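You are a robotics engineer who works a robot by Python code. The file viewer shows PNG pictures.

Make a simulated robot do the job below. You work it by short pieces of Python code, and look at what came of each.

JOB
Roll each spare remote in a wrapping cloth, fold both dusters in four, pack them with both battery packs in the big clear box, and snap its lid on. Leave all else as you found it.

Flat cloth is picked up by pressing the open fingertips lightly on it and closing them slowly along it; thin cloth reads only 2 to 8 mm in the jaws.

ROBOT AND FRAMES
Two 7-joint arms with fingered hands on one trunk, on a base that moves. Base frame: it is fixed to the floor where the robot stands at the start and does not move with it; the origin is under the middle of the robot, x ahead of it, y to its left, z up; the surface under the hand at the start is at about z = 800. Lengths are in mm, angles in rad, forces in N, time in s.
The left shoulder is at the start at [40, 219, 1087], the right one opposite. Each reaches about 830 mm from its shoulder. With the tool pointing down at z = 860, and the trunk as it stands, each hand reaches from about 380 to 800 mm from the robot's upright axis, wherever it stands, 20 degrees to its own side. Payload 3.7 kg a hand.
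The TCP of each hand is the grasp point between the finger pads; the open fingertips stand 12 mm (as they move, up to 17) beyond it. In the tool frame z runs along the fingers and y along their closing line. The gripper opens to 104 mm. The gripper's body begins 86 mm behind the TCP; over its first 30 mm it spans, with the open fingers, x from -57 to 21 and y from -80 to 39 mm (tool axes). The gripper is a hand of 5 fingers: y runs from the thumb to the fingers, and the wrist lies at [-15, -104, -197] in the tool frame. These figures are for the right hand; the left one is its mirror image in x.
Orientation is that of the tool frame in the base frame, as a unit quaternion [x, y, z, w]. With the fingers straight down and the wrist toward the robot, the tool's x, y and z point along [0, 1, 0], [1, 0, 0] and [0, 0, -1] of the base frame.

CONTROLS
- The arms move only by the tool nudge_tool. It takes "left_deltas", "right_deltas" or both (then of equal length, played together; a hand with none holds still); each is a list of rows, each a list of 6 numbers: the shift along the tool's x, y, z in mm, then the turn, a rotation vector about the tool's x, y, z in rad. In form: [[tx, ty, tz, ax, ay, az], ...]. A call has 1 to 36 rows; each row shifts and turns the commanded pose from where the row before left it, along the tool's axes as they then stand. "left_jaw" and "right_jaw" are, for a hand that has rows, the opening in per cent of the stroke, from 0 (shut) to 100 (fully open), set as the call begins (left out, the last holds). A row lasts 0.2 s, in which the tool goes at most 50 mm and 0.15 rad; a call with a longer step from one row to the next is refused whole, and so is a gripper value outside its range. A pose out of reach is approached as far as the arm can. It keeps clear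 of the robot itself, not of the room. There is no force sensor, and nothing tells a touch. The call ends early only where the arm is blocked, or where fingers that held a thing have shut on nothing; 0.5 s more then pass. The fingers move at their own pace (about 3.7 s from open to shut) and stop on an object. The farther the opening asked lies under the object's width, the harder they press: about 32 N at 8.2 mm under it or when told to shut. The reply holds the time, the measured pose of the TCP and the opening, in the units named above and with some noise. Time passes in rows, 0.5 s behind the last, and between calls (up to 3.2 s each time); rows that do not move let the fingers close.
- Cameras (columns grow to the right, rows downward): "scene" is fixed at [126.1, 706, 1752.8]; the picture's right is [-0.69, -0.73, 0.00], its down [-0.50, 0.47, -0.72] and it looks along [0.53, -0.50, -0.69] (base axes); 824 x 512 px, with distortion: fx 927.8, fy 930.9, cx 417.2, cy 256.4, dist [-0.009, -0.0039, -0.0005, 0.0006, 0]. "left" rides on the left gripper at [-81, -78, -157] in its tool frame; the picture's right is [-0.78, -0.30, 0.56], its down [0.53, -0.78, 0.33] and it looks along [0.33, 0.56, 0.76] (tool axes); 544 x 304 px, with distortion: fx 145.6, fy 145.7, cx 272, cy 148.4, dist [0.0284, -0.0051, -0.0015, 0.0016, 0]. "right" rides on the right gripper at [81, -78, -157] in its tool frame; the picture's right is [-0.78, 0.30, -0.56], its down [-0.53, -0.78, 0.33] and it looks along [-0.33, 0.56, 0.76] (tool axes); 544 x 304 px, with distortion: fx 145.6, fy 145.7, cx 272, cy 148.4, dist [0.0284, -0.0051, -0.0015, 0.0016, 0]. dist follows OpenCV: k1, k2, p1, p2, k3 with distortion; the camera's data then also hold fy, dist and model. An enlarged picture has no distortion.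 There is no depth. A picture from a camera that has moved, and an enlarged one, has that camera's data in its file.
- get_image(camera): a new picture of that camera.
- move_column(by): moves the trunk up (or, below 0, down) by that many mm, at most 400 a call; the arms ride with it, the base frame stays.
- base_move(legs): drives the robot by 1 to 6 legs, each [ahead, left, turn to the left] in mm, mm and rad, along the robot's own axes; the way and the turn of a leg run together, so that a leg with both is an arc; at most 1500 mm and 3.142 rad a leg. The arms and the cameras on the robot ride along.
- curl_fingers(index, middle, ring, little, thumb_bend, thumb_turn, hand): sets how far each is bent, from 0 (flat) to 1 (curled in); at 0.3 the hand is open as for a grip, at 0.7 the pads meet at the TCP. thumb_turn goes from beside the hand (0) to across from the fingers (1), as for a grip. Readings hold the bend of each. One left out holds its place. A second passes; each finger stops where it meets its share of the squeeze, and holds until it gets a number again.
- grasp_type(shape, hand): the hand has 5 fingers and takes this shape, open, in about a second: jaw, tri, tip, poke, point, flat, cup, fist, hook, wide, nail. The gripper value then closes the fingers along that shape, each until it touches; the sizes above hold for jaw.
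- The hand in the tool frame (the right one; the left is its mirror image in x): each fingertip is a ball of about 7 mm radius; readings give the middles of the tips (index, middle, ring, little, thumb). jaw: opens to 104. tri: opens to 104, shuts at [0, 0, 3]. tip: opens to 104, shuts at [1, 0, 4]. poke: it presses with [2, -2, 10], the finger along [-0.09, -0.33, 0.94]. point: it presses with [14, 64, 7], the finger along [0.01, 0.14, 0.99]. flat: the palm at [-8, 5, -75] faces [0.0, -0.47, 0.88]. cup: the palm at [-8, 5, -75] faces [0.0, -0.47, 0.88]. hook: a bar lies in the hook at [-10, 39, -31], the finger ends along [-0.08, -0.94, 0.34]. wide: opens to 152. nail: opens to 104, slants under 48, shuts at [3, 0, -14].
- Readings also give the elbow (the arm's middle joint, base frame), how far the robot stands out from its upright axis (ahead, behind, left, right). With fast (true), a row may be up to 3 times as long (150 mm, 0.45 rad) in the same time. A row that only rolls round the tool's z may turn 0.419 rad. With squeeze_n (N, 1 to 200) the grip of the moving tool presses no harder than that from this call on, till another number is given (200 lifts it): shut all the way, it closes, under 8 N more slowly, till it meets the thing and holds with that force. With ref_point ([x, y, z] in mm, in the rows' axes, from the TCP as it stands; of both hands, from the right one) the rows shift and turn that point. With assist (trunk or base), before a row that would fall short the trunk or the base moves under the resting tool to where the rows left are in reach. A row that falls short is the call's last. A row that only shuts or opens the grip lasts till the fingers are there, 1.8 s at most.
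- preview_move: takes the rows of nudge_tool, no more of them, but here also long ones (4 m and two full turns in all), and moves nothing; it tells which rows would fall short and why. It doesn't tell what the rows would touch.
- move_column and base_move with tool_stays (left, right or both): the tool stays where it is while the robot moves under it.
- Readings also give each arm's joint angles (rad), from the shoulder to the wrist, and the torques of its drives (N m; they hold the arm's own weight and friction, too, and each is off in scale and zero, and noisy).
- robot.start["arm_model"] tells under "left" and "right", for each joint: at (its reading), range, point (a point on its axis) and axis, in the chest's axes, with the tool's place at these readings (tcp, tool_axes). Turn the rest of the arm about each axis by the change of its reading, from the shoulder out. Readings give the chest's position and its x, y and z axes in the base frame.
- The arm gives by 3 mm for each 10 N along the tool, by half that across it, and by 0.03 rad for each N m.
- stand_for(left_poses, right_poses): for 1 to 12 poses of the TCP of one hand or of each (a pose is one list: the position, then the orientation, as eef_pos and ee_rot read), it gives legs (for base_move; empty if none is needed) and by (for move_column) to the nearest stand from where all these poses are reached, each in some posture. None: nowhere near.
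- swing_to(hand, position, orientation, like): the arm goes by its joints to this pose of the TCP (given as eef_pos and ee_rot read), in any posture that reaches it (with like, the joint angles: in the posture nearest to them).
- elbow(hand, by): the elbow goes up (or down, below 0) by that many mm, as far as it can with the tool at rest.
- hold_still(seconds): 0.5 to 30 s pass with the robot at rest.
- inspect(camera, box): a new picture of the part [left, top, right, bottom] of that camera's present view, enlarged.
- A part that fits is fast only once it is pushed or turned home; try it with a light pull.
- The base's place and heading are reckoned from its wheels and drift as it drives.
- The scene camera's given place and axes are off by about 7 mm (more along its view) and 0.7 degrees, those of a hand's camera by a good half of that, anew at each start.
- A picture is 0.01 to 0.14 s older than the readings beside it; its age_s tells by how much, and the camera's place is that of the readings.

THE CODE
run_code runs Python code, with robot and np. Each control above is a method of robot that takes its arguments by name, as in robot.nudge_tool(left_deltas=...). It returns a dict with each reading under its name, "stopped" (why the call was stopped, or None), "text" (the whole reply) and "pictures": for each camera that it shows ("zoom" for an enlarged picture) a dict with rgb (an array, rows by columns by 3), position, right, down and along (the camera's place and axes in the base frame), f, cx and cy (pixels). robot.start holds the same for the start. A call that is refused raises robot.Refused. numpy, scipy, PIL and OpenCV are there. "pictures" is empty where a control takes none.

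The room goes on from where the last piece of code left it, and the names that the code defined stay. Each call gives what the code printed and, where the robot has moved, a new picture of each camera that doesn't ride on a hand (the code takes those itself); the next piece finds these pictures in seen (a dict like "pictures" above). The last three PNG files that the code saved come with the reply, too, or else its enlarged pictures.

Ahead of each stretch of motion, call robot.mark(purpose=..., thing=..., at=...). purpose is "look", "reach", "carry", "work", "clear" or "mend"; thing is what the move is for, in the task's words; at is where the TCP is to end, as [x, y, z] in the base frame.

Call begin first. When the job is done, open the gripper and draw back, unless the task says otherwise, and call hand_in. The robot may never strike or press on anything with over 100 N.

Request:
begin()

```text
The code runs in /workdir/runs/start0.
time_s: 0.0
left_eef_pos: [449.5, 357.8, 976.5]
left_ee_rot: [0.708, 0.706, -0.001, -0.001]
left_finger_gap: 103.6
left_shape: jaw
left_bend: [0.3, 0.3, 0.3, 0.3, 0.3, 0.97]
left_fingertips: [[-6.4, 57.9, 2.9], [11.3, 59.3, 3.8], [28.6, 60.0, 0.7], [43.2, 56.6, -19.1], [-0.2, -59.3, 1.6]]
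left_joint angles: [0.714, 1.014, -0.11, 2.054, 1.058, -1.796, 0.473]
left_joint torques: [8.89, 7.18, 5.68, 0.73, -0.3, 0.49, 0.02]
left_elbow: [166.0, 487.1, 972.0]
right_eef_pos: [574.5, -126.6, 1006.1]
right_ee_rot: [0.704, 0.71, -0.001, 0.002]
right_finger_gap: 103.6
right_shape: jaw
right_bend: [0.3, 0.3, 0.3, 0.3, 0.3, 0.97]
right_fingertips: [[5.7, 58.4, 2.6], [-11.0, 58.8, 3.2], [-28.5, 58.6, 0.0], [-43.7, 56.5, -19.0], [0.5, -58.5, 1.8]]
right_joint angles: [1.121, 0.119, -0.375, 1.62, 0.3, -2.011, 0.415]
right_joint torques: [16.9, -1.48, 3.04, 3.69, -0.2, 0.56, -0.08]
right_elbow: [332.0, -249.9, 967.0]
trunk travel left (down, up): [-325.0, 147.0]
robot x, y, heading: [-1.4, -0.2, -0.002]
stands out: [650.0, 390.0, 570.0, 310.0]
chest position: [2.2, 1.4, 1086.8]
chest axes: [[1.0, 0.0, -0.0019], [0.0, 1.0, -0.0014], [0.0019, 0.0014, 1.0]]
at 0 s; pictures: scene
```

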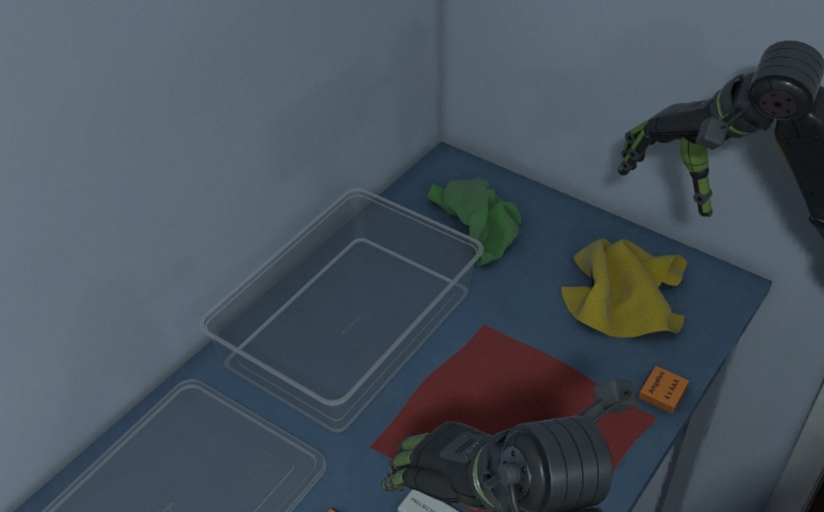

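```python
from PIL import Image
import json
print(robot.start.keys())
print(robot.start['text'])
def save(p,name,scale=1):
    im=Image.fromarray(np.asarray(p['rgb']).astype(np.uint8))
    if scale!=1: im=im.resize((int(im.width*scale),int(im.height*scale)),Image.LANCZOS)
    im.save(name)
L=robot.get_image(camera='left'); R=robot.get_image(camera='right')
print(L['text'])
for k,v in L['pictures'].items(): print(k,{a:b for a,b in v.items() if a!='rgb'})
save(L['pictures']['left'],'l.png',2); save(R['pictures']['right'],'r.png',2)
save(robot.start['pictures']['scene'],'s.png',2)
print(robot.start['arm_model'])
```

```text
dict_keys(['stopped', 'text', 'time_s', 'left_eef_pos', 'left_ee_rot', 'left_finger_gap', 'left_shape', 'left_bend', 'left_fingertips', 'left_joint angles', 'left_joint torques', 'left_elbow', 'right_eef_pos', 'right_ee_rot', 'right_finger_gap', 'right_shape', 'right_bend', 'right_fingertips', 'right_joint angles', 'right_joint torques', 'right_elbow', 'trunk travel left (down, up)', 'robot x, y, heading', 'stands out', 'chest position', 'chest axes', 'pictures', 'arm_model'])
time_s: 0.0
left_eef_pos: [449.5, 357.8, 976.5]
left_ee_rot: [0.708, 0.706, -0.001, -0.001]
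left_finger_gap: 103.6
left_shape: jaw
left_bend: [0.3, 0.3, 0.3, 0.3, 0.3, 0.97]
left_fingertips: [[-6.4, 57.9, 2.9], [11.3, 59.3, 3.8], [28.6, 60.0, 0.7], [43.2, 56.6, -19.1], [-0.2, -59.3, 1.6]]
left_joint angles: [0.714, 1.014, -0.11, 2.054, 1.058, -1.796, 0.473]
left_joint torques: [8.89, 7.18, 5.68, 0.73, -0.3, 0.49, 0.02]
left_elbow: [166.0, 487.1, 972.0]
right_eef_pos: [574.5, -126.6, 1006.1]
right_ee_rot: [0.704, 0.71, -0.001, 0.002]
right_finger_gap: 103.6
right_shape: jaw
right_bend: [0.3, 0.3, 0.3, 0.3, 0.3, 0.97]
right_fingertips: [[5.7, 58.4, 2.6], [-11.0, 58.8, 3.2], [-28.5, 58.6, 0.0], [-43.7, 56.5, -19.0], [0.5, -58.5, 1.8]]
right_joint angles: [1.121, 0.119, -0.375, 1.62, 0.3, -2.011, 0.415]
right_joint torques: [16.9, -1.48, 3.04, 3.69, -0.2, 0.56, -0.08]
right_elbow: [332.0, -249.9, 967.0]
trunk travel left (down, up): [-325.0, 147.0]
robot x, y, heading: [-1.4, -0.2, -0.002]
stands out: [650.0, 390.0, 570.0, 310.0]
chest position: [2.2, 1.4, 1086.8]
chest axes: [[1.0, 0.0, -0.0019], [0.0, 1.0, -0.0014], [0.0019, 0.0014, 1.0]]
taken
left {'position': array([ 372.4,  276.8, 1133.4]), 'right': array([-0.2983, -0.7765, -0.5551]), 'down': array([-0.7779,  0.5348, -0.3301]), 'along': array([ 0.5531,  0.3333, -0.7635]), 'f': 145.6, 'cx': 272.0, 'cy': 148.4, 'fy': 145.7, 'dist': array([ 0.0284, -0.0051, -0.0015,  0.0016,  0.    ]), 'model': 'radial', 'age_s': 0.036}
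{'left': {'at': [0.71471, 1.01334, -0.10926, 2.05355, 1.05732, -1.79682, 0.47264], 'range': [[-1.15192, 2.96706], [-0.40143, 2.56563], [-2.56563, 2.56563], [0.03491, 2.51327], [-2.86234, 2.86234], [-2.00713, 2.00713], [-3.00197, 3.00197]], 'point': [[37.9, 149.1, 0.9], [37.9, 217.6, 1.0], [71.0, 298.5, -36.9], [164.4, 485.8, -113.6], [230.2, 458.5, -49.5], [341.0, 369.7, 90.1], [374.2, 369.8, 46.2]], 'axis': [[0.0, -1.0, -0.0014], [0.7541, -0.0009, 0.6568], [-0.3475, -0.8491, 0.3978], [0.4718, -0.5249, -0.7084], [-0.5565, 0.446, -0.701], [-0.364, -0.8893, -0.2768], [-0.6032, -0.0013, 0.7976]], 'slides': [False, False, False, False, False, False, False], 'tcp': [445.8, 355.1, -107.0], 'tool_axes': [[0.001, 1.0, 0.0024], [1.0, -0.001, 0.0017], [0.0017, 0.0024, -1.0]]}, 'right': {'at': [1.12085, 0.11886, -0.3749, 1.61932, 0.30107, -2.01027, 0.41469], 'range': [[-1.15192, 2.96706], [-0.40143, 2.56563], [-2.56563, 2.56563], [0.03491, 2.51327], [-2.86234, 2.86234], [-2.00713, 2.00713], [-3.00197, 3.00197]], 'point': [[37.9, -152.1, 0.5], [37.9, -220.6, 0.4], [123.1, -231.9, -40.6], [330.7, -250.8, -119.7], [386.3, -218.4, -48.8], [465.6, -145.2, 118.5], [498.9, -144.9, 74.7]], 'axis': [[0.0, -1.0, -0.0014], [-0.4332, 0.0012, -0.9013], [0.8949, -0.1181, -0.4303], [0.0591, -0.9245, 0.3766], [0.3983, 0.3677, 0.8403], [0.3278, -0.9127, 0.244], [0.6058, 0.0049, -0.7956]], 'slides': [False, False, False, False, False, False, False], 'tcp': [570.9, -129.3, -78.2], 'tool_axes': [[-0.0079, 1.0, 0.0001], [1.0, 0.0079, 0.005], [0.005, 0.0001, -1.0]]}}
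at 0 s; pictures: l.png, r.png, s.png
```

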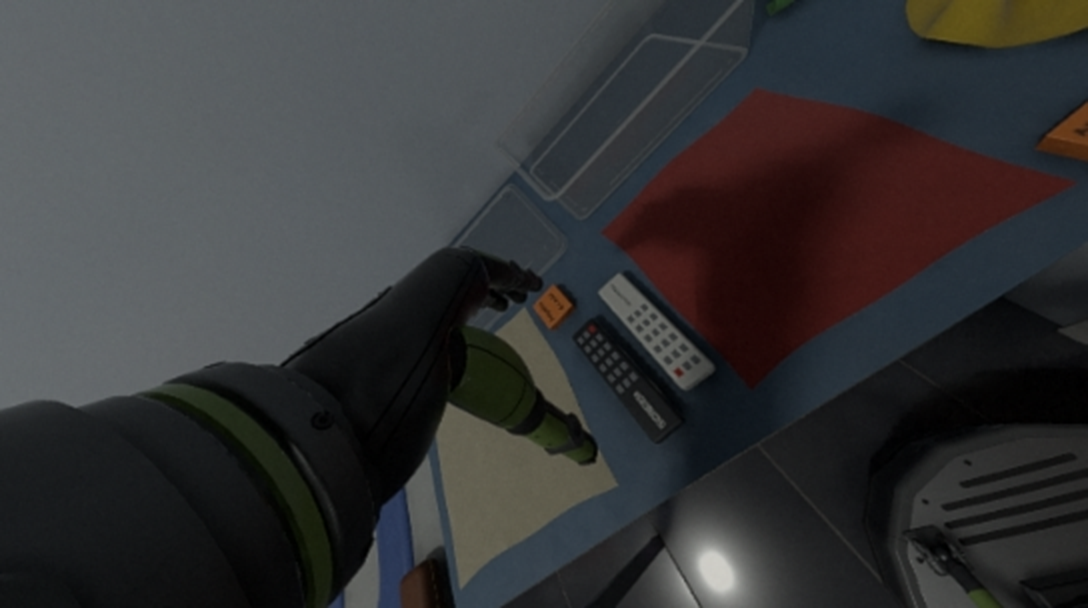

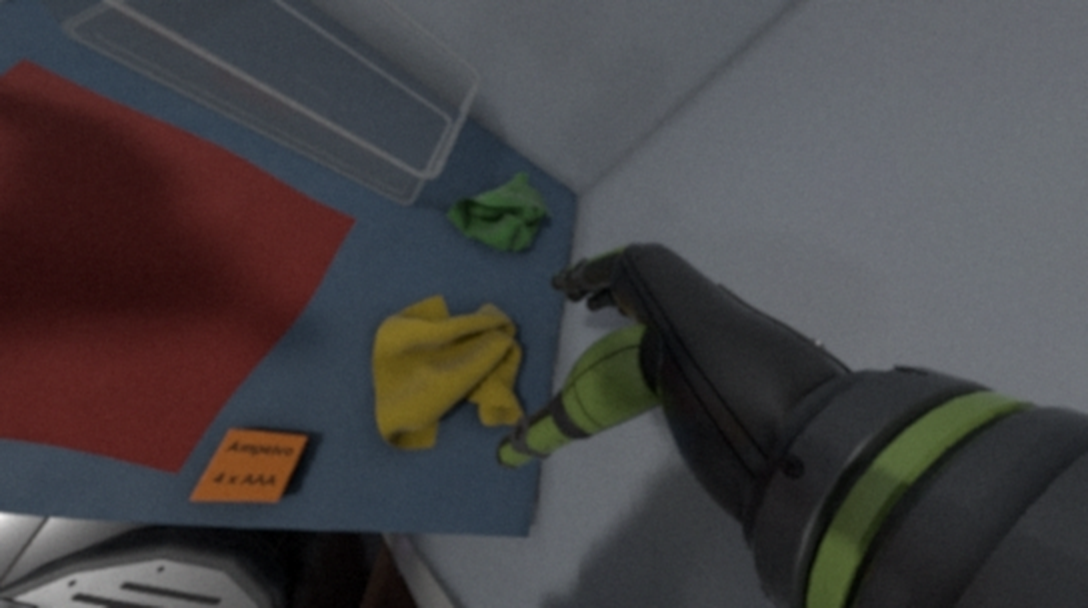

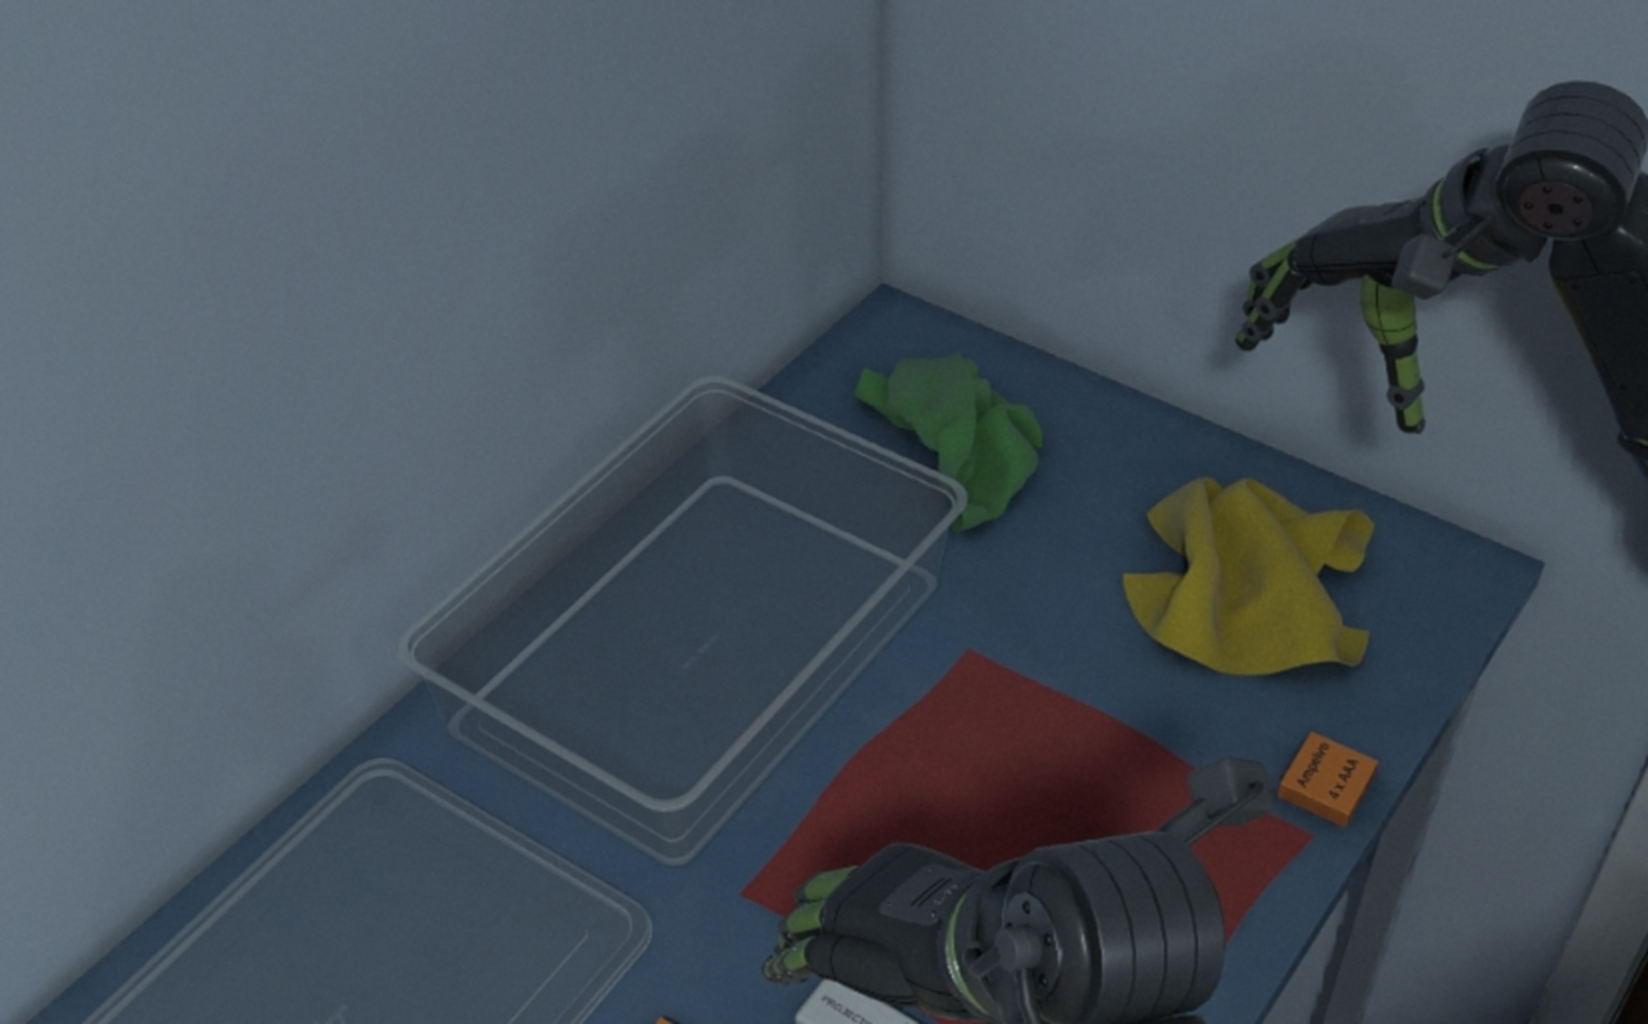

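```python
import cv2
from scipy.spatial.transform import Rotation as Rot
from PIL import ImageDraw
def camR(p):
    M=np.array([p['right'],p['down'],p['along']],float)
    U,S,Vt=np.linalg.svd(M); return U@Vt
def Kd(p):
    K=np.array([[p['f'],0,p['cx']],[0,p.get('fy',p['f']),p['cy']],[0,0,1.]])
    d=np.array(p.get('dist',np.zeros(5)),float)
    return K,d
def proj(p,P):
    P=np.atleast_2d(np.asarray(P,float)); C=(P-p['position'])@camR(p).T
    K,d=Kd(p)
    z=np.where(C[:,2]>1e-3,C[:,2],np.nan)
    x=C[:,0]/z;y=C[:,1]/z;r2=x*x+y*y
    rad=1+d[0]*r2+d[1]*r2**2+d[4]*r2**3
    xd=x*rad+2*d[2]*x*y+d[3]*(r2+2*x*x); yd=y*rad+d[2]*(r2+2*y*y)+2*d[3]*x*y
    bad=r2>6
    out=np.stack([K[0,0]*xd+K[0,2],K[1,1]*yd+K[1,2]],1); out[bad]=np.nan
    return out
def ray(p,uv):
    K,d=Kd(p)
    n=cv2.undistortPointsIter(np.array(uv,float).reshape(-1,1,2),K,d,None,None,(3,100,1e-9)).reshape(-1,2)
    D=np.c_[n,np.ones(len(n))]@camR(p)
    return D/np.linalg.norm(D,axis=1,keepdims=True)
def onz(p,uv,z):
    D=ray(p,uv); t=(z-p['position'][2])/D[:,2]
    return p['position']+D*t[:,None]
def tri(obs):
    A=np.zeros((3,3));b=np.zeros(3)
    for p,uv in obs:
        d=ray(p,[uv])[0];M=np.eye(3)-np.outer(d,d);A+=M;b+=M@p['position']
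    X=np.linalg.solve(A,b)
    return X,[float(np.linalg.norm(np.cross(X-p['position'],ray(p,[uv])[0]))) for p,uv in obs]
def top(p,z,xr=(250,1000),yr=(-350,900),s=1.2,grid=50,gain=1.6,name=None):
    # picture: up=+x, left=+y
    xs=np.arange(xr[1],xr[0],-1/s); ys=np.arange(yr[1],yr[0],-1/s)
    X,Y=np.meshgrid(xs,ys,indexing='ij')
    uv=proj(p,np.c_[X.ravel(),Y.ravel(),np.full(X.size,z)])
    uv=np.nan_to_num(uv,nan=-1000).astype(np.float32)
    im=cv2.remap(np.asarray(p['rgb']).astype(np.uint8),uv[:,0].reshape(X.shape),uv[:,1].reshape(X.shape),cv2.INTER_CUBIC)
    im=np.clip(im*gain,0,255).astype(np.uint8)
    I=Image.fromarray(im)
    if grid:
        d=ImageDraw.Draw(I,'RGBA')
        for x in range(int(np.ceil(xr[0]/grid))*grid,xr[1]+1,grid):
            v=(xr[1]-x)*s; d.line([(0,v),(I.width,v)],fill=(255,255,255,50)); d.text((2,v),str(x),fill=(255,255,0,255))
        for y in range(int(np.ceil(yr[0]/grid))*grid,yr[1]+1,grid):
            u=(yr[1]-y)*s; d.line([(u,0),(u,I.height)],fill=(255,255,255,50)); d.text((u+1,2),str(y),fill=(255,255,0,255))
    if name: I.save(name)
    return I
S0=robot.start['pictures']['scene'];L0=L['pictures']['left'];R0=R['pictures']['right']
# triangulate
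for nm,o in dict(redFR=[(S0,(485.5,324.5)),(L0,(378,44.5)),(R0,(177.5,110))],
  redFL=[(S0,(370.5,446.5)),(L0,(301,116)),(R0,(12,29.5))],
  redNR=[(S0,(656,417)),(L0,(538,91.5)),(R0,(90,236))],
  tabNR=[(S0,(772,282)),(R0,(264,268))],tabFR=[(S0,(442,141.5)),(R0,(289,97))]).items():
    print(nm,tri(o))
top(S0,800,name='a.png');top(L0,800,name='b.png');top(R0,800,name='c.png')
```

```text
redFR (array([685.66768511,  59.61365514, 807.51214127]), [9.173522882860684, 9.487301326108915, 3.9018331314542425])
redFL (array([644.92362153, 298.6725639 , 808.48230628]), [4.00331942853358, 3.357026631977252, 4.697750614604372])
redNR (array([435.61987374,  16.4325742 , 802.79162349]), [11.537126633135518, 8.928430159046675, 3.1024355508381145])
tabNR (array([ 461.89455522, -301.49957966,  803.57743105]), [9.087570207323076, 9.08757020732301])
tabFR (array([1003.90177681, -181.39604836,  823.62806592]), [1.3031969842199926, 1.303196984219893])
at 0 s; pictures: a.png, b.png, c.png
```

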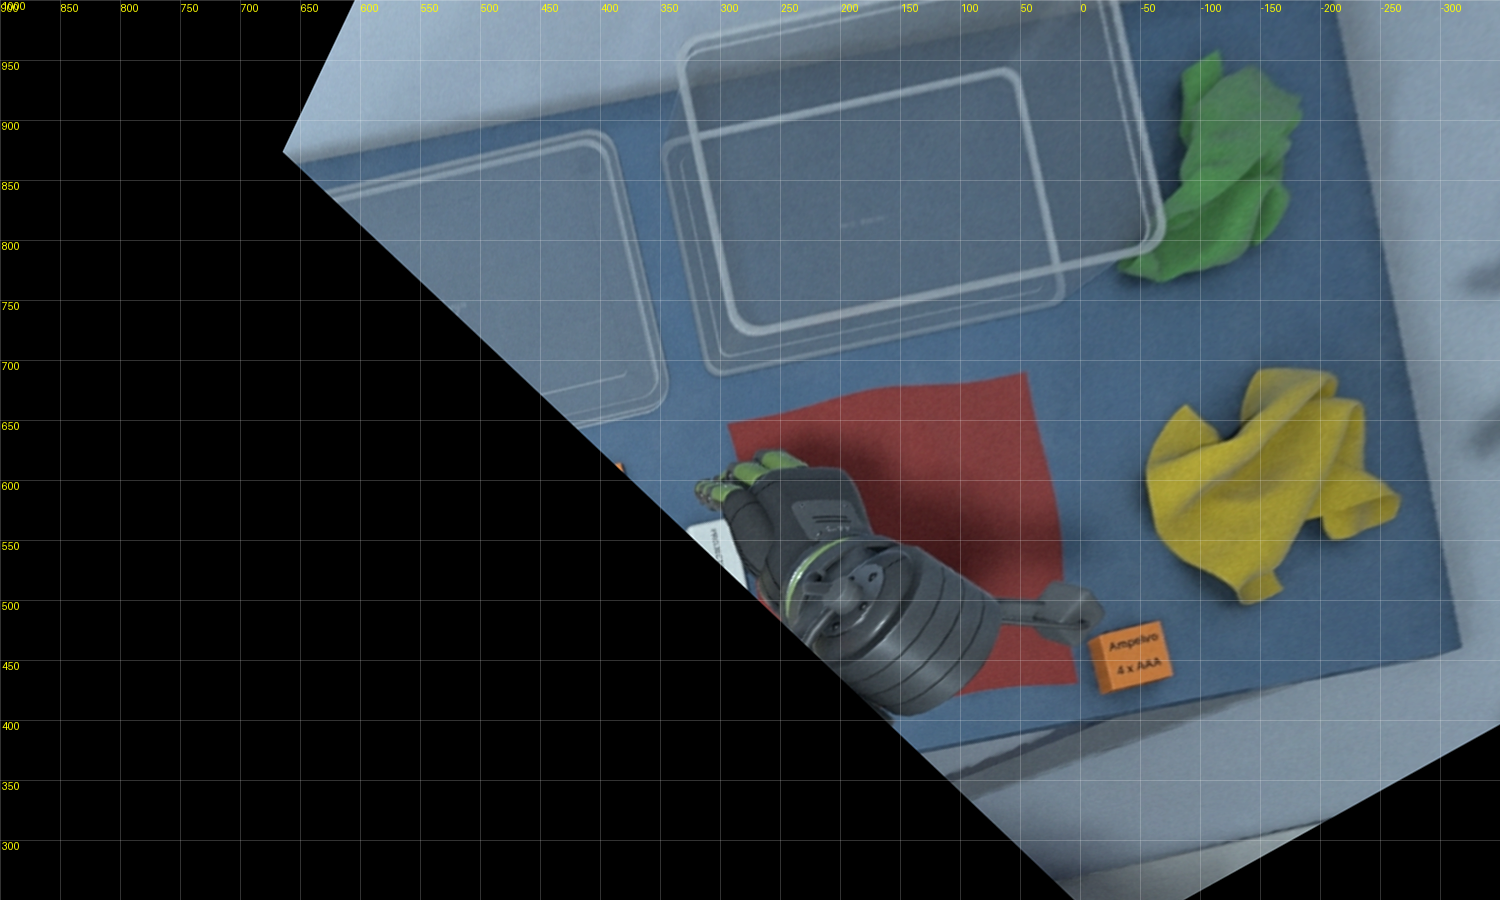

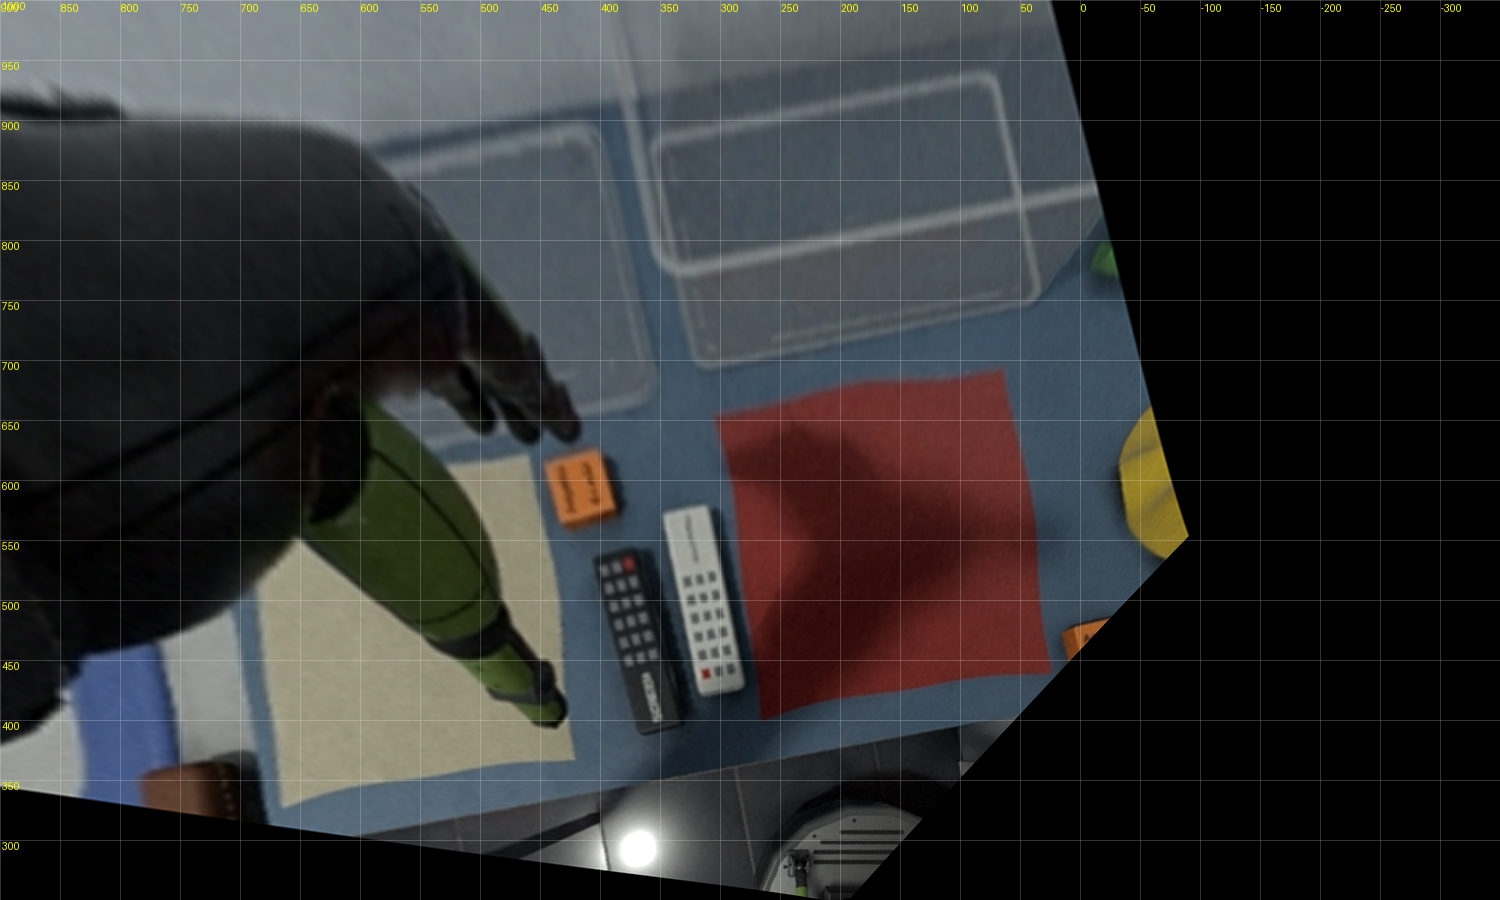

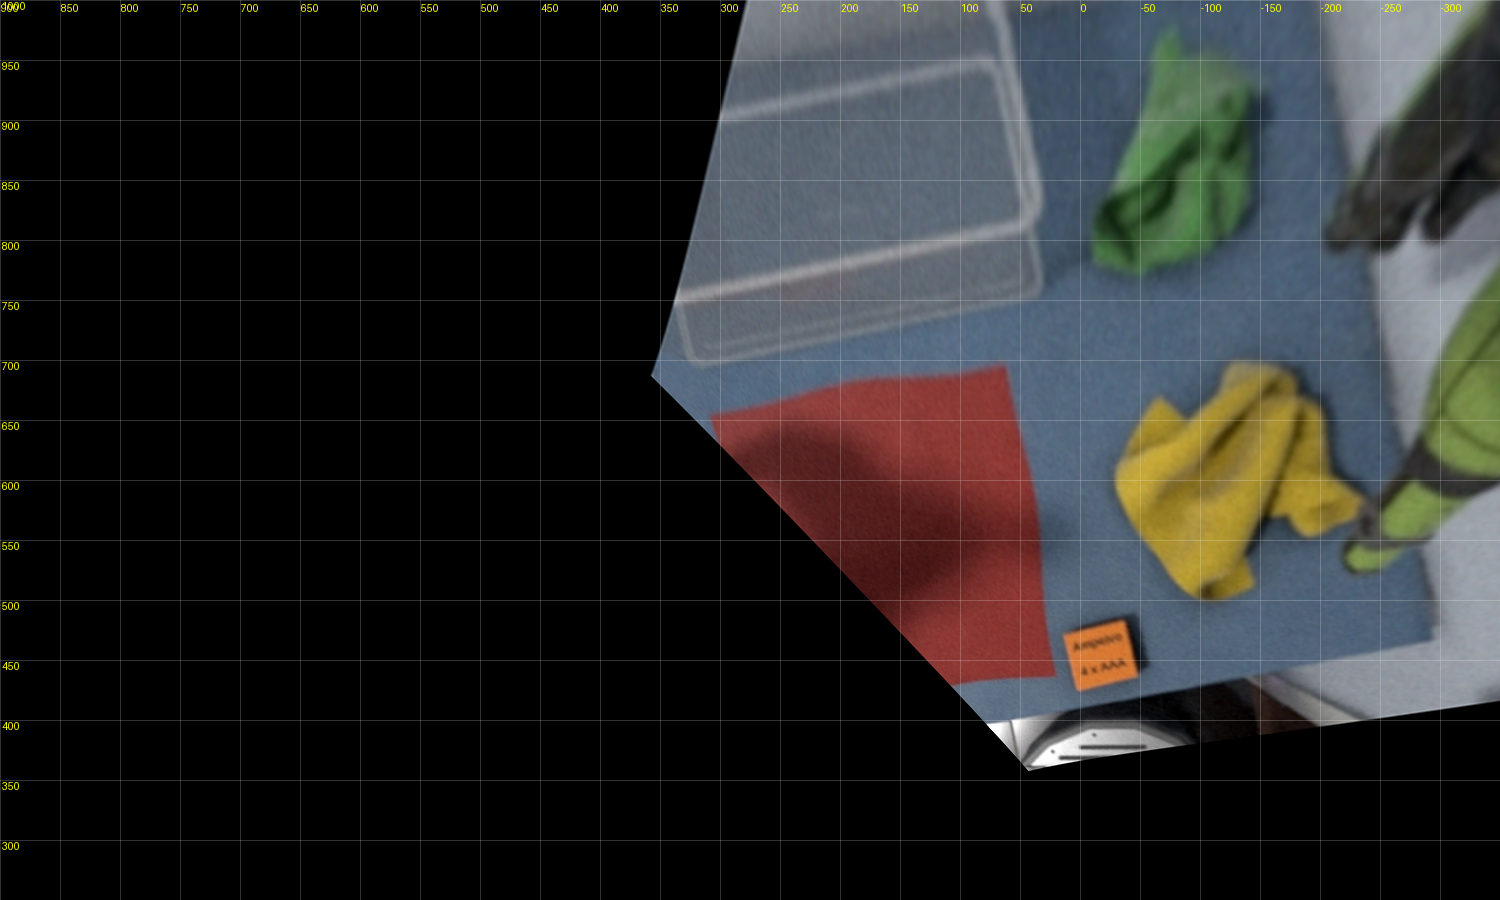

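```python
def zoom(cam,box,name=None,gain=1.5):
    r=robot.inspect(camera=cam,box=box); p=r['pictures']['zoom']
    if name: Image.fromarray(np.clip(np.asarray(p['rgb'])*gain,0,255).astype(np.uint8)).save(name)
    return p
Zy=zoom('scene',[545,220,705,350],'a.png')
Zg=zoom('scene',[410,160,540,280],'b.png')
Zl=zoom('left',[200,110,400,304],'c.png')
print({a:b for a,b in Zy.items() if a!='rgb'},Zy['rgb'].shape)
```

```text
{'position': array([ 126.1,  706. , 1752.8]), 'right': array([-0.6873, -0.7264,  0.    ]), 'down': array([-0.5015,  0.4746, -0.7234]), 'along': array([ 0.5254, -0.4972, -0.6905]), 'f': 3655.5, 'cx': -407.2, 'cy': 142.9, 'age_s': 0.055} (511, 824, 3)
at 0 s; pictures: a.png, b.png, c.png
```

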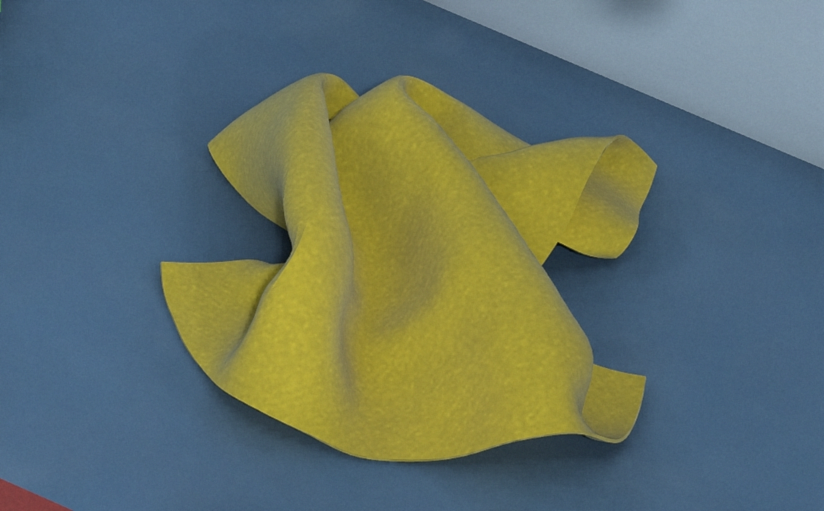

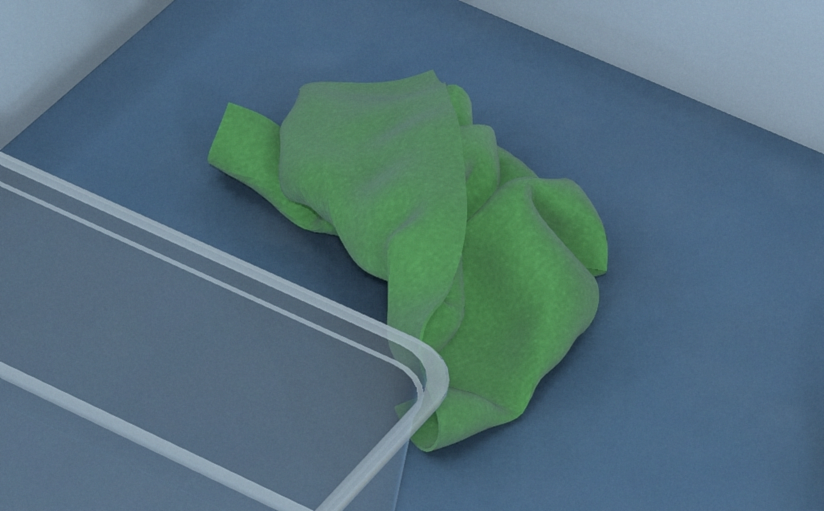

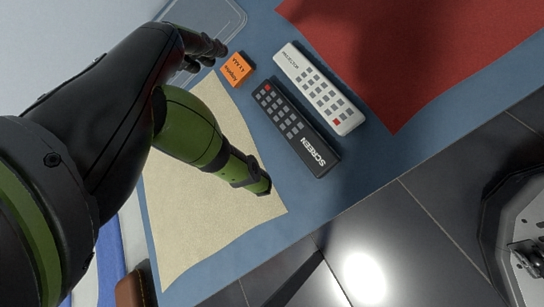

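```python
Zlid=zoom('scene',[140,370,350,512],'a.png',1.7)
Zbox=zoom('scene',[190,290,400,440],'b.png',1.7)
Zrem=zoom('left',[260,130,370,225],'c.png',1.5)
```

```text
at 0 s; pictures: a.png, b.png, c.png
```

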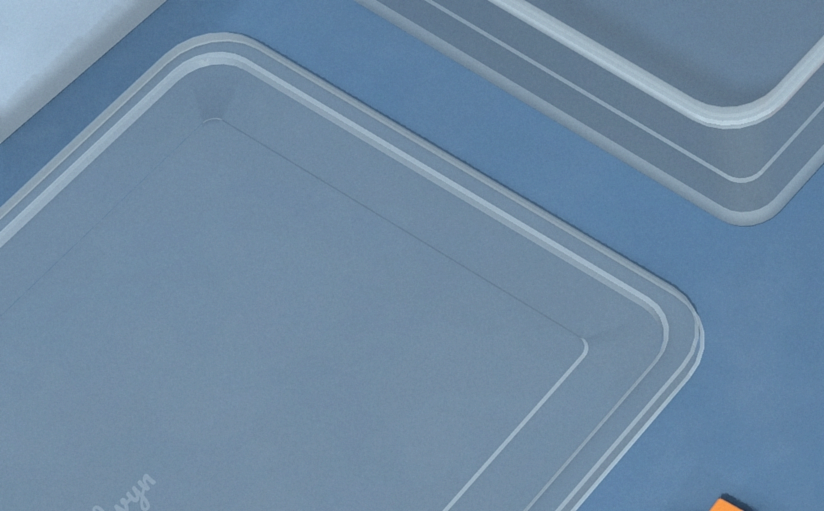

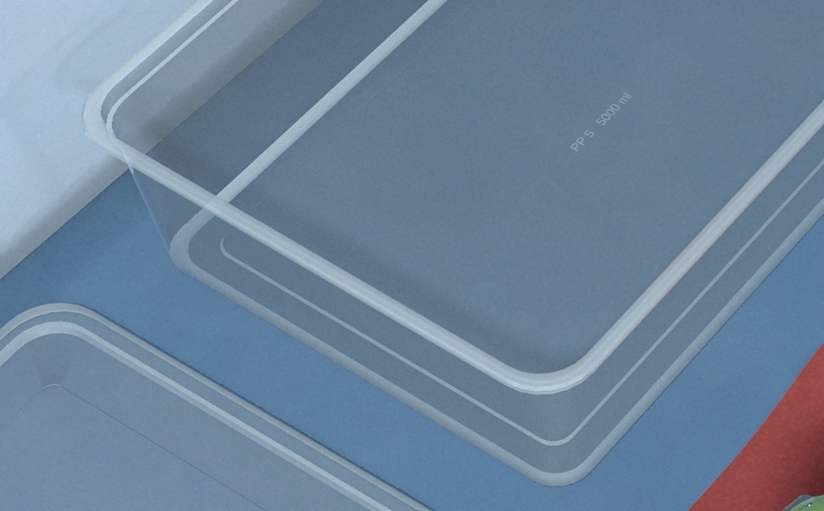

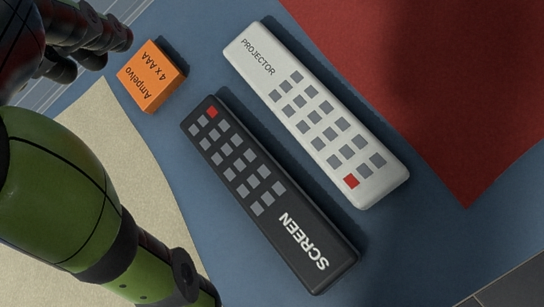

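```python
def zoom_at(cam,full,P,half=None):
    uv=proj(full,P)[0]; H,W=full['rgb'].shape[:2]
    hw=half or W/12; hh=hw*H/W
    l=min(max(uv[0]-hw,0),W-2*hw); t=min(max(uv[1]-hh,0),H-2*hh)
    return zoom(cam,[int(l),int(t),int(l+2*hw),int(t+2*hh)])
def crop(p,P,r=40,k=3,gain=1.6):
    uv=proj(p,P)[0]; u0,v0=int(uv[0]-r),int(uv[1]-r)
    im=Image.fromarray(np.clip(p['rgb']*gain,0,255).astype(np.uint8)).crop((u0,v0,u0+2*r,v0+2*r)).resize((2*r*k,2*r*k),Image.BICUBIC)
    d=ImageDraw.Draw(im,'RGBA')
    for u in range((u0//20+1)*20,u0+2*r,20): d.line([((u-u0+.5)*k,0),((u-u0+.5)*k,2*r*k)],fill=(255,255,255,40)); d.text(((u-u0)*k,0),str(u),fill='yellow')
    for v in range((v0//20+1)*20,v0+2*r,20): d.line([(0,(v-v0+.5)*k),(2*r*k,(v-v0+.5)*k)],fill=(255,255,255,40)); d.text((0,(v-v0)*k),str(v),fill='yellow')
    return im
def sheet(ims,n,name):
    w=max(i.width for i in ims);h=max(i.height for i in ims)
    I=Image.new('RGB',(w*n,h*((len(ims)+n-1)//n)))
    for k,i in enumerate(ims): I.paste(i,(w*(k%n),h*(k//n)))
    I.save(name)
pts=dict(FR=[692,64,800],FL=[654,305,800],NR=[438,23,800])
ZZ={};ims=[]
for k,P in pts.items():
    for cam,full in (('scene',S0),('left',L0),('right',R0)):
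        Q=np.array(P,float)+(np.array([-5,-16,0]) if cam=='scene' else 0)
        z=zoom_at(cam,full,Q); ZZ[k,cam]=z; ims.append(crop(z,Q,50,3))
sheet(ims,3,'a.png')
```

```text
at 0 s; pictures: a.png
```

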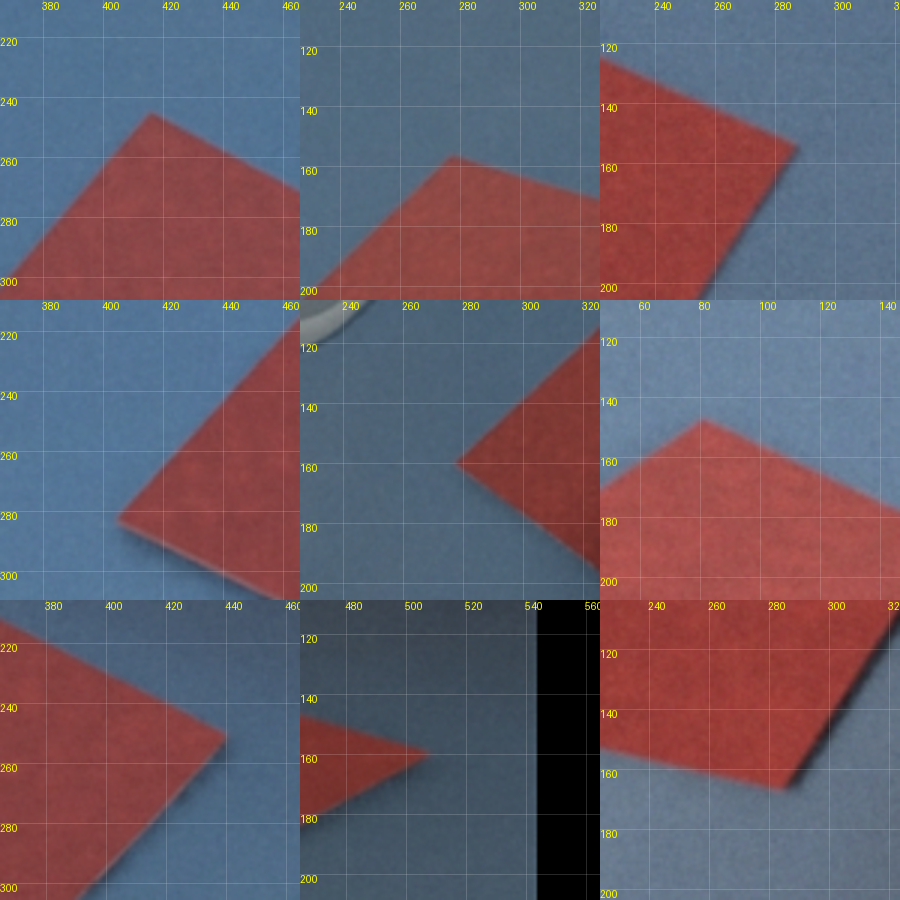

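```python
ob={('FR','scene'):(415.5,244.7),('FR','left'):(277,156),('FR','right'):(288,154.5),
('FL','scene'):(404,283),('FL','left'):(277,160),('FL','right'):(81,147),
('NR','scene'):(441,251),('NR','left'):(509,160),('NR','right'):(285,167)}
for k in pts:
    X,e=tri([(ZZ[k,c],ob[k,c]) for c in ('left','right')]); print(k,'LR',X.round(1),np.round(e,1))
    print('   scene on z',onz(ZZ[k,'scene'],[ob[k,'scene']],X[2]).round(1), 'L@802',onz(ZZ[k,'left'],[ob[k,'left']],802).round(1),'R@802',onz(ZZ[k,'right'],[ob[k,'right']],802).round(1))
def pose(r,h): return np.array(r[h+'_eef_pos'],float),Rot.from_quat(r[h+'_ee_rot'])
def tips(r,h):
    p,Rr=pose(r,h); return p+Rr.apply(np.array(r[h+'_fingertips'],float))
def mark_pts(p,P,name=None,r=7,gain=1.6,scale=1):
    im=Image.fromarray(np.clip(p['rgb']*gain,0,255).astype(np.uint8))
    if scale!=1: im=im.resize((im.width*scale,im.height*scale),Image.BICUBIC)
    d=ImageDraw.Draw(im)
    for X,uv in zip(np.atleast_2d(P),proj(p,P)):
        if np.isnan(uv[0]): continue
        rr=p['f']*r/((X-p['position'])@p['along'])*scale; u,v=(uv+.5)*scale
        d.ellipse([u-rr,v-rr,u+rr,v+rr],outline='red')
    if name: im.save(name)
    return im
st=robot.start
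zs=zoom('scene',[600,110,740,230]); mark_pts(zs,tips(st,'right'),'a.png')
zl=zoom_at('left',L0,st['left_eef_pos'],100); zr=zoom_at('right',R0,st['right_eef_pos'],100)
zs2=zoom('scene',[350,410,490,512])
sheet([mark_pts(zl,tips(st,'left'),gain=2.5),mark_pts(zr,tips(st,'right'),gain=2.5)],2,'b.png'); mark_pts(zs2,tips(st,'left'),'c.png')
```

```text
FR LR [697.8  61.4 795.3] [1.3 1.3]
   scene on z [[692.7  41.9 795.3]] L@802 [[689.8  65.6 802. ]] R@802 [[695.5  60.1 802. ]]
FL LR [652.3 305.8 801.8] [1.2 1.2]
   scene on z [[645.6 295.4 801.8]] L@802 [[650.6 305.3 802. ]] R@802 [[653.4 306.8 802. ]]
NR LR [437.4  20.5 796.9] [1.8 1.8]
   scene on z [[ 4.311e+02 -3.000e-01  7.969e+02]] L@802 [[438.1  25.1 802. ]] R@802 [[436.6  19.  802. ]]
at 0 s; pictures: a.png, b.png, c.png
```

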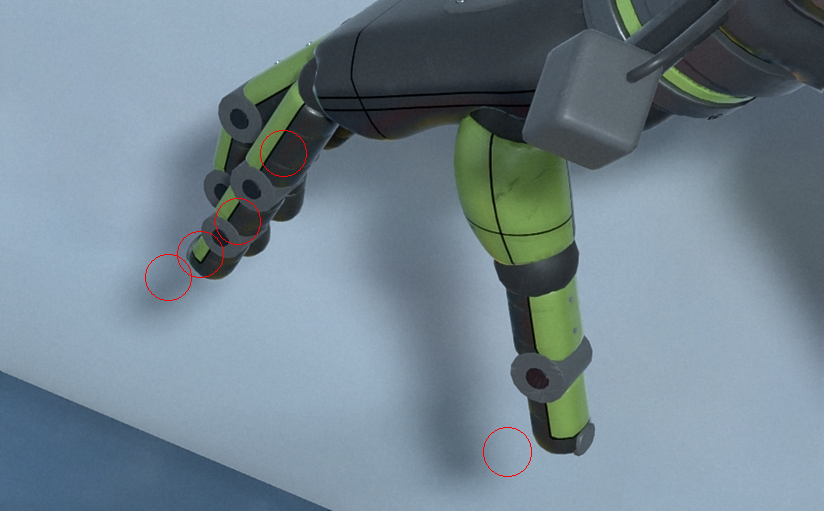

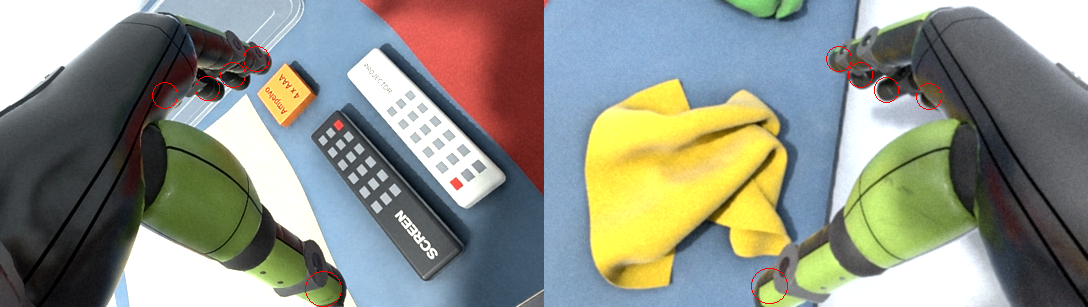

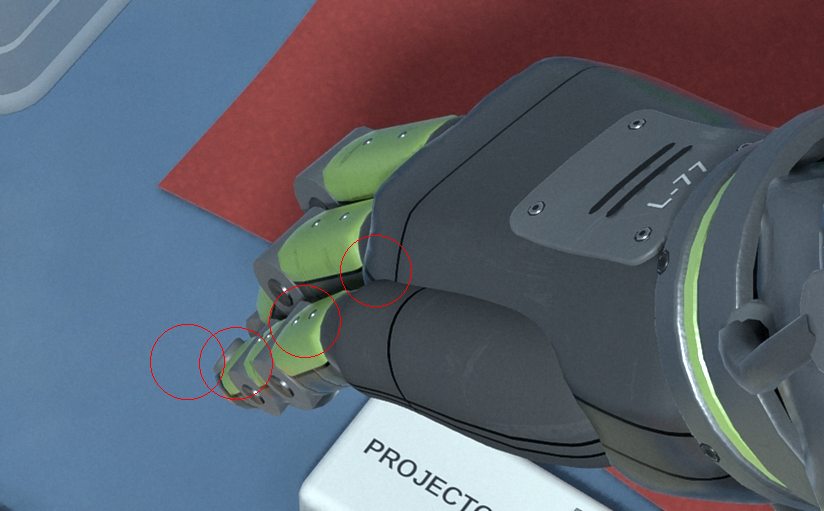

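```python
from scipy.optimize import least_squares
SC=np.zeros(6)
def fix(p,x=None):
    x=SC if x is None else x
    q=dict(p); Rr=Rot.from_rotvec(x[:3]); M=camR(p)
    q['right'],q['down'],q['along']=Rr.apply(M); q['position']=np.array(p['position'])+x[3:]
    return q
tr=tips(st,'right');tl=tips(st,'left')
CAL=[(ZZ['FR','scene'],ob['FR','scene'],[694.5,61.5,800]),(ZZ['FL','scene'],ob['FL','scene'],[652.3,305.8,801]),(ZZ['NR','scene'],ob['NR','scene'],[437.2,20.5,800.5]),
 (zs,(211,256),tr[0]),(zs,(560,431),tr[4]),(zs2,(250,374),tl[3])]
def calfit():
    def f(x):
        r=[]
        for p,uv,X in CAL:
            q=fix(p,x); d=np.linalg.norm(np.array(X)-q['position'])
            r+=list((proj(q,X)[0]-uv)*d/p['f']/2.5)
        return np.r_[r,x[:3]/0.012,x[3:]/7]
    s=least_squares(f,np.zeros(6),x_scale=[.01]*3+[5]*3); print(s.x.round(4),(s.fun[:-6]*2.5).round(1)); return s.x
SC=calfit()
# table frame
TH=np.radians(10.0)
def uv2xy(u,v): return np.array([u*np.cos(TH)-v*np.sin(TH),u*np.sin(TH)+v*np.cos(TH)])
def xy2uv(P):
    P=np.asarray(P,float); Q=P.copy(); Q[...,0]=P[...,0]*np.cos(TH)+P[...,1]*np.sin(TH); Q[...,1]=-P[...,0]*np.sin(TH)+P[...,1]*np.cos(TH); return Q
Sf=fix(S0)
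print(xy2uv(onz(Sf,[(772,282),(442,141.5),(633,508),(25,506)],800)).round(1))
print(xy2uv(onz(L0,[(505/1,148),(255,302),(380,223)],800)).round(1))
print(xy2uv(onz(R0,[(264,268),(289,97),(5,257)],800)).round(1))
# remotes & pack from Zrem
for nm,cs,z in (('white',[(222,50),(263,17),(409,172),(364,210)],818),('black',[(180,123),(211,95),(358,262),(313,296)],818),('pack2',[(116,75),(151,39),(181,72),(145,110)],820)):
    for zz in (z,):
        Q=onz(Zrem,cs,zz); print(nm,Q[:,:2].round(0).tolist(),Q.mean(0).round(1),np.linalg.norm(Q-np.roll(Q,1,0),axis=1).round(1))
# arm model
AM=st['arm_model']
def fk(h,q,full=False):
    m=AM[h]; Rr=np.eye(3); t=np.zeros(3); P=[];A=[]
    for i in range(7):
        a=np.array(m['axis'][i]);a/=np.linalg.norm(a); c=np.array(m['point'][i])
        P.append(Rr@c+t);A.append(Rr@a)
        Ri=Rot.from_rotvec(a*(q[i]-m['at'][i])).as_matrix()
        t=t+Rr@(c-Ri@c); Rr=Rr@Ri
    p=Rr@np.array(m['tcp'])+t; M=Rr@np.array(m['tool_axes']).T
    return (p,M,np.array(P),np.array(A)) if full else (p,M)
for h in ('left','right'):
    p,M,P,A=fk(h,st[h+'_joint angles'],True); print(h,p+st['chest position'],M.round(2),((P[5]-p)@M).round(0),(A[6]@M).round(2))
    print(np.linalg.norm(P[3]-P[1]),np.linalg.norm(P[5]-P[3]))
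```

```text
[ 1.2600e-02 -3.2000e-03  5.0000e-04  6.8553e+00 -2.6152e+00 -1.2419e+00] [-0.2  1.5  1.5  0.4 -1.2  1.3  0.7 -0.2 -0.8 -0.6 -0.3 -2.8]
[[ 407.5 -369.2  800. ]
 [ 981.1 -362.5  800. ]
 [ 400.1   73.5  800. ]
 [ 970.2  488.7  800. ]]
[[403.7  30.6 800. ]
 [400.8 528.1 800. ]
 [403.  219.8 800. ]]
[[ 408.9 -371.6  800. ]
 [ 988.3 -367.   800. ]
 [ 403.4    3.   800. ]]
white [[561.0, 342.0], [566.0, 303.0], [425.0, 279.0], [417.0, 312.0]] [492.3 309.3 818. ] [147.1  39.4 142.4  33.5]
black [[526.0, 398.0], [533.0, 366.0], [394.0, 330.0], [387.0, 362.0]] [460.  363.8 818. ] [144.   32.6 143.6  33.2]
pack2 [[597.0, 436.0], [608.0, 392.0], [563.0, 380.0], [552.0, 421.0]] [579.9 407.  820. ] [47.8 44.6 46.1 43. ]
left [447.87069185 356.327668   979.45445849] [[ 0.  1.  0.]
 [ 1. -0.  0.]
 [ 0.  0. -1.]] [  15. -104. -197.] [ 0.  -0.6 -0.8]
317.90981401768755 293.53102146794686
right [ 573.02818337 -128.1297096  1008.77929865] [[-0.01  1.    0.01]
 [ 1.    0.01 -0.  ]
 [-0.    0.01 -1.  ]] [ -15. -104. -197.] [0.  0.6 0.8]
317.9117642390962 293.40860537008376
at 0 s; pictures: none, as the robot has not moved
```

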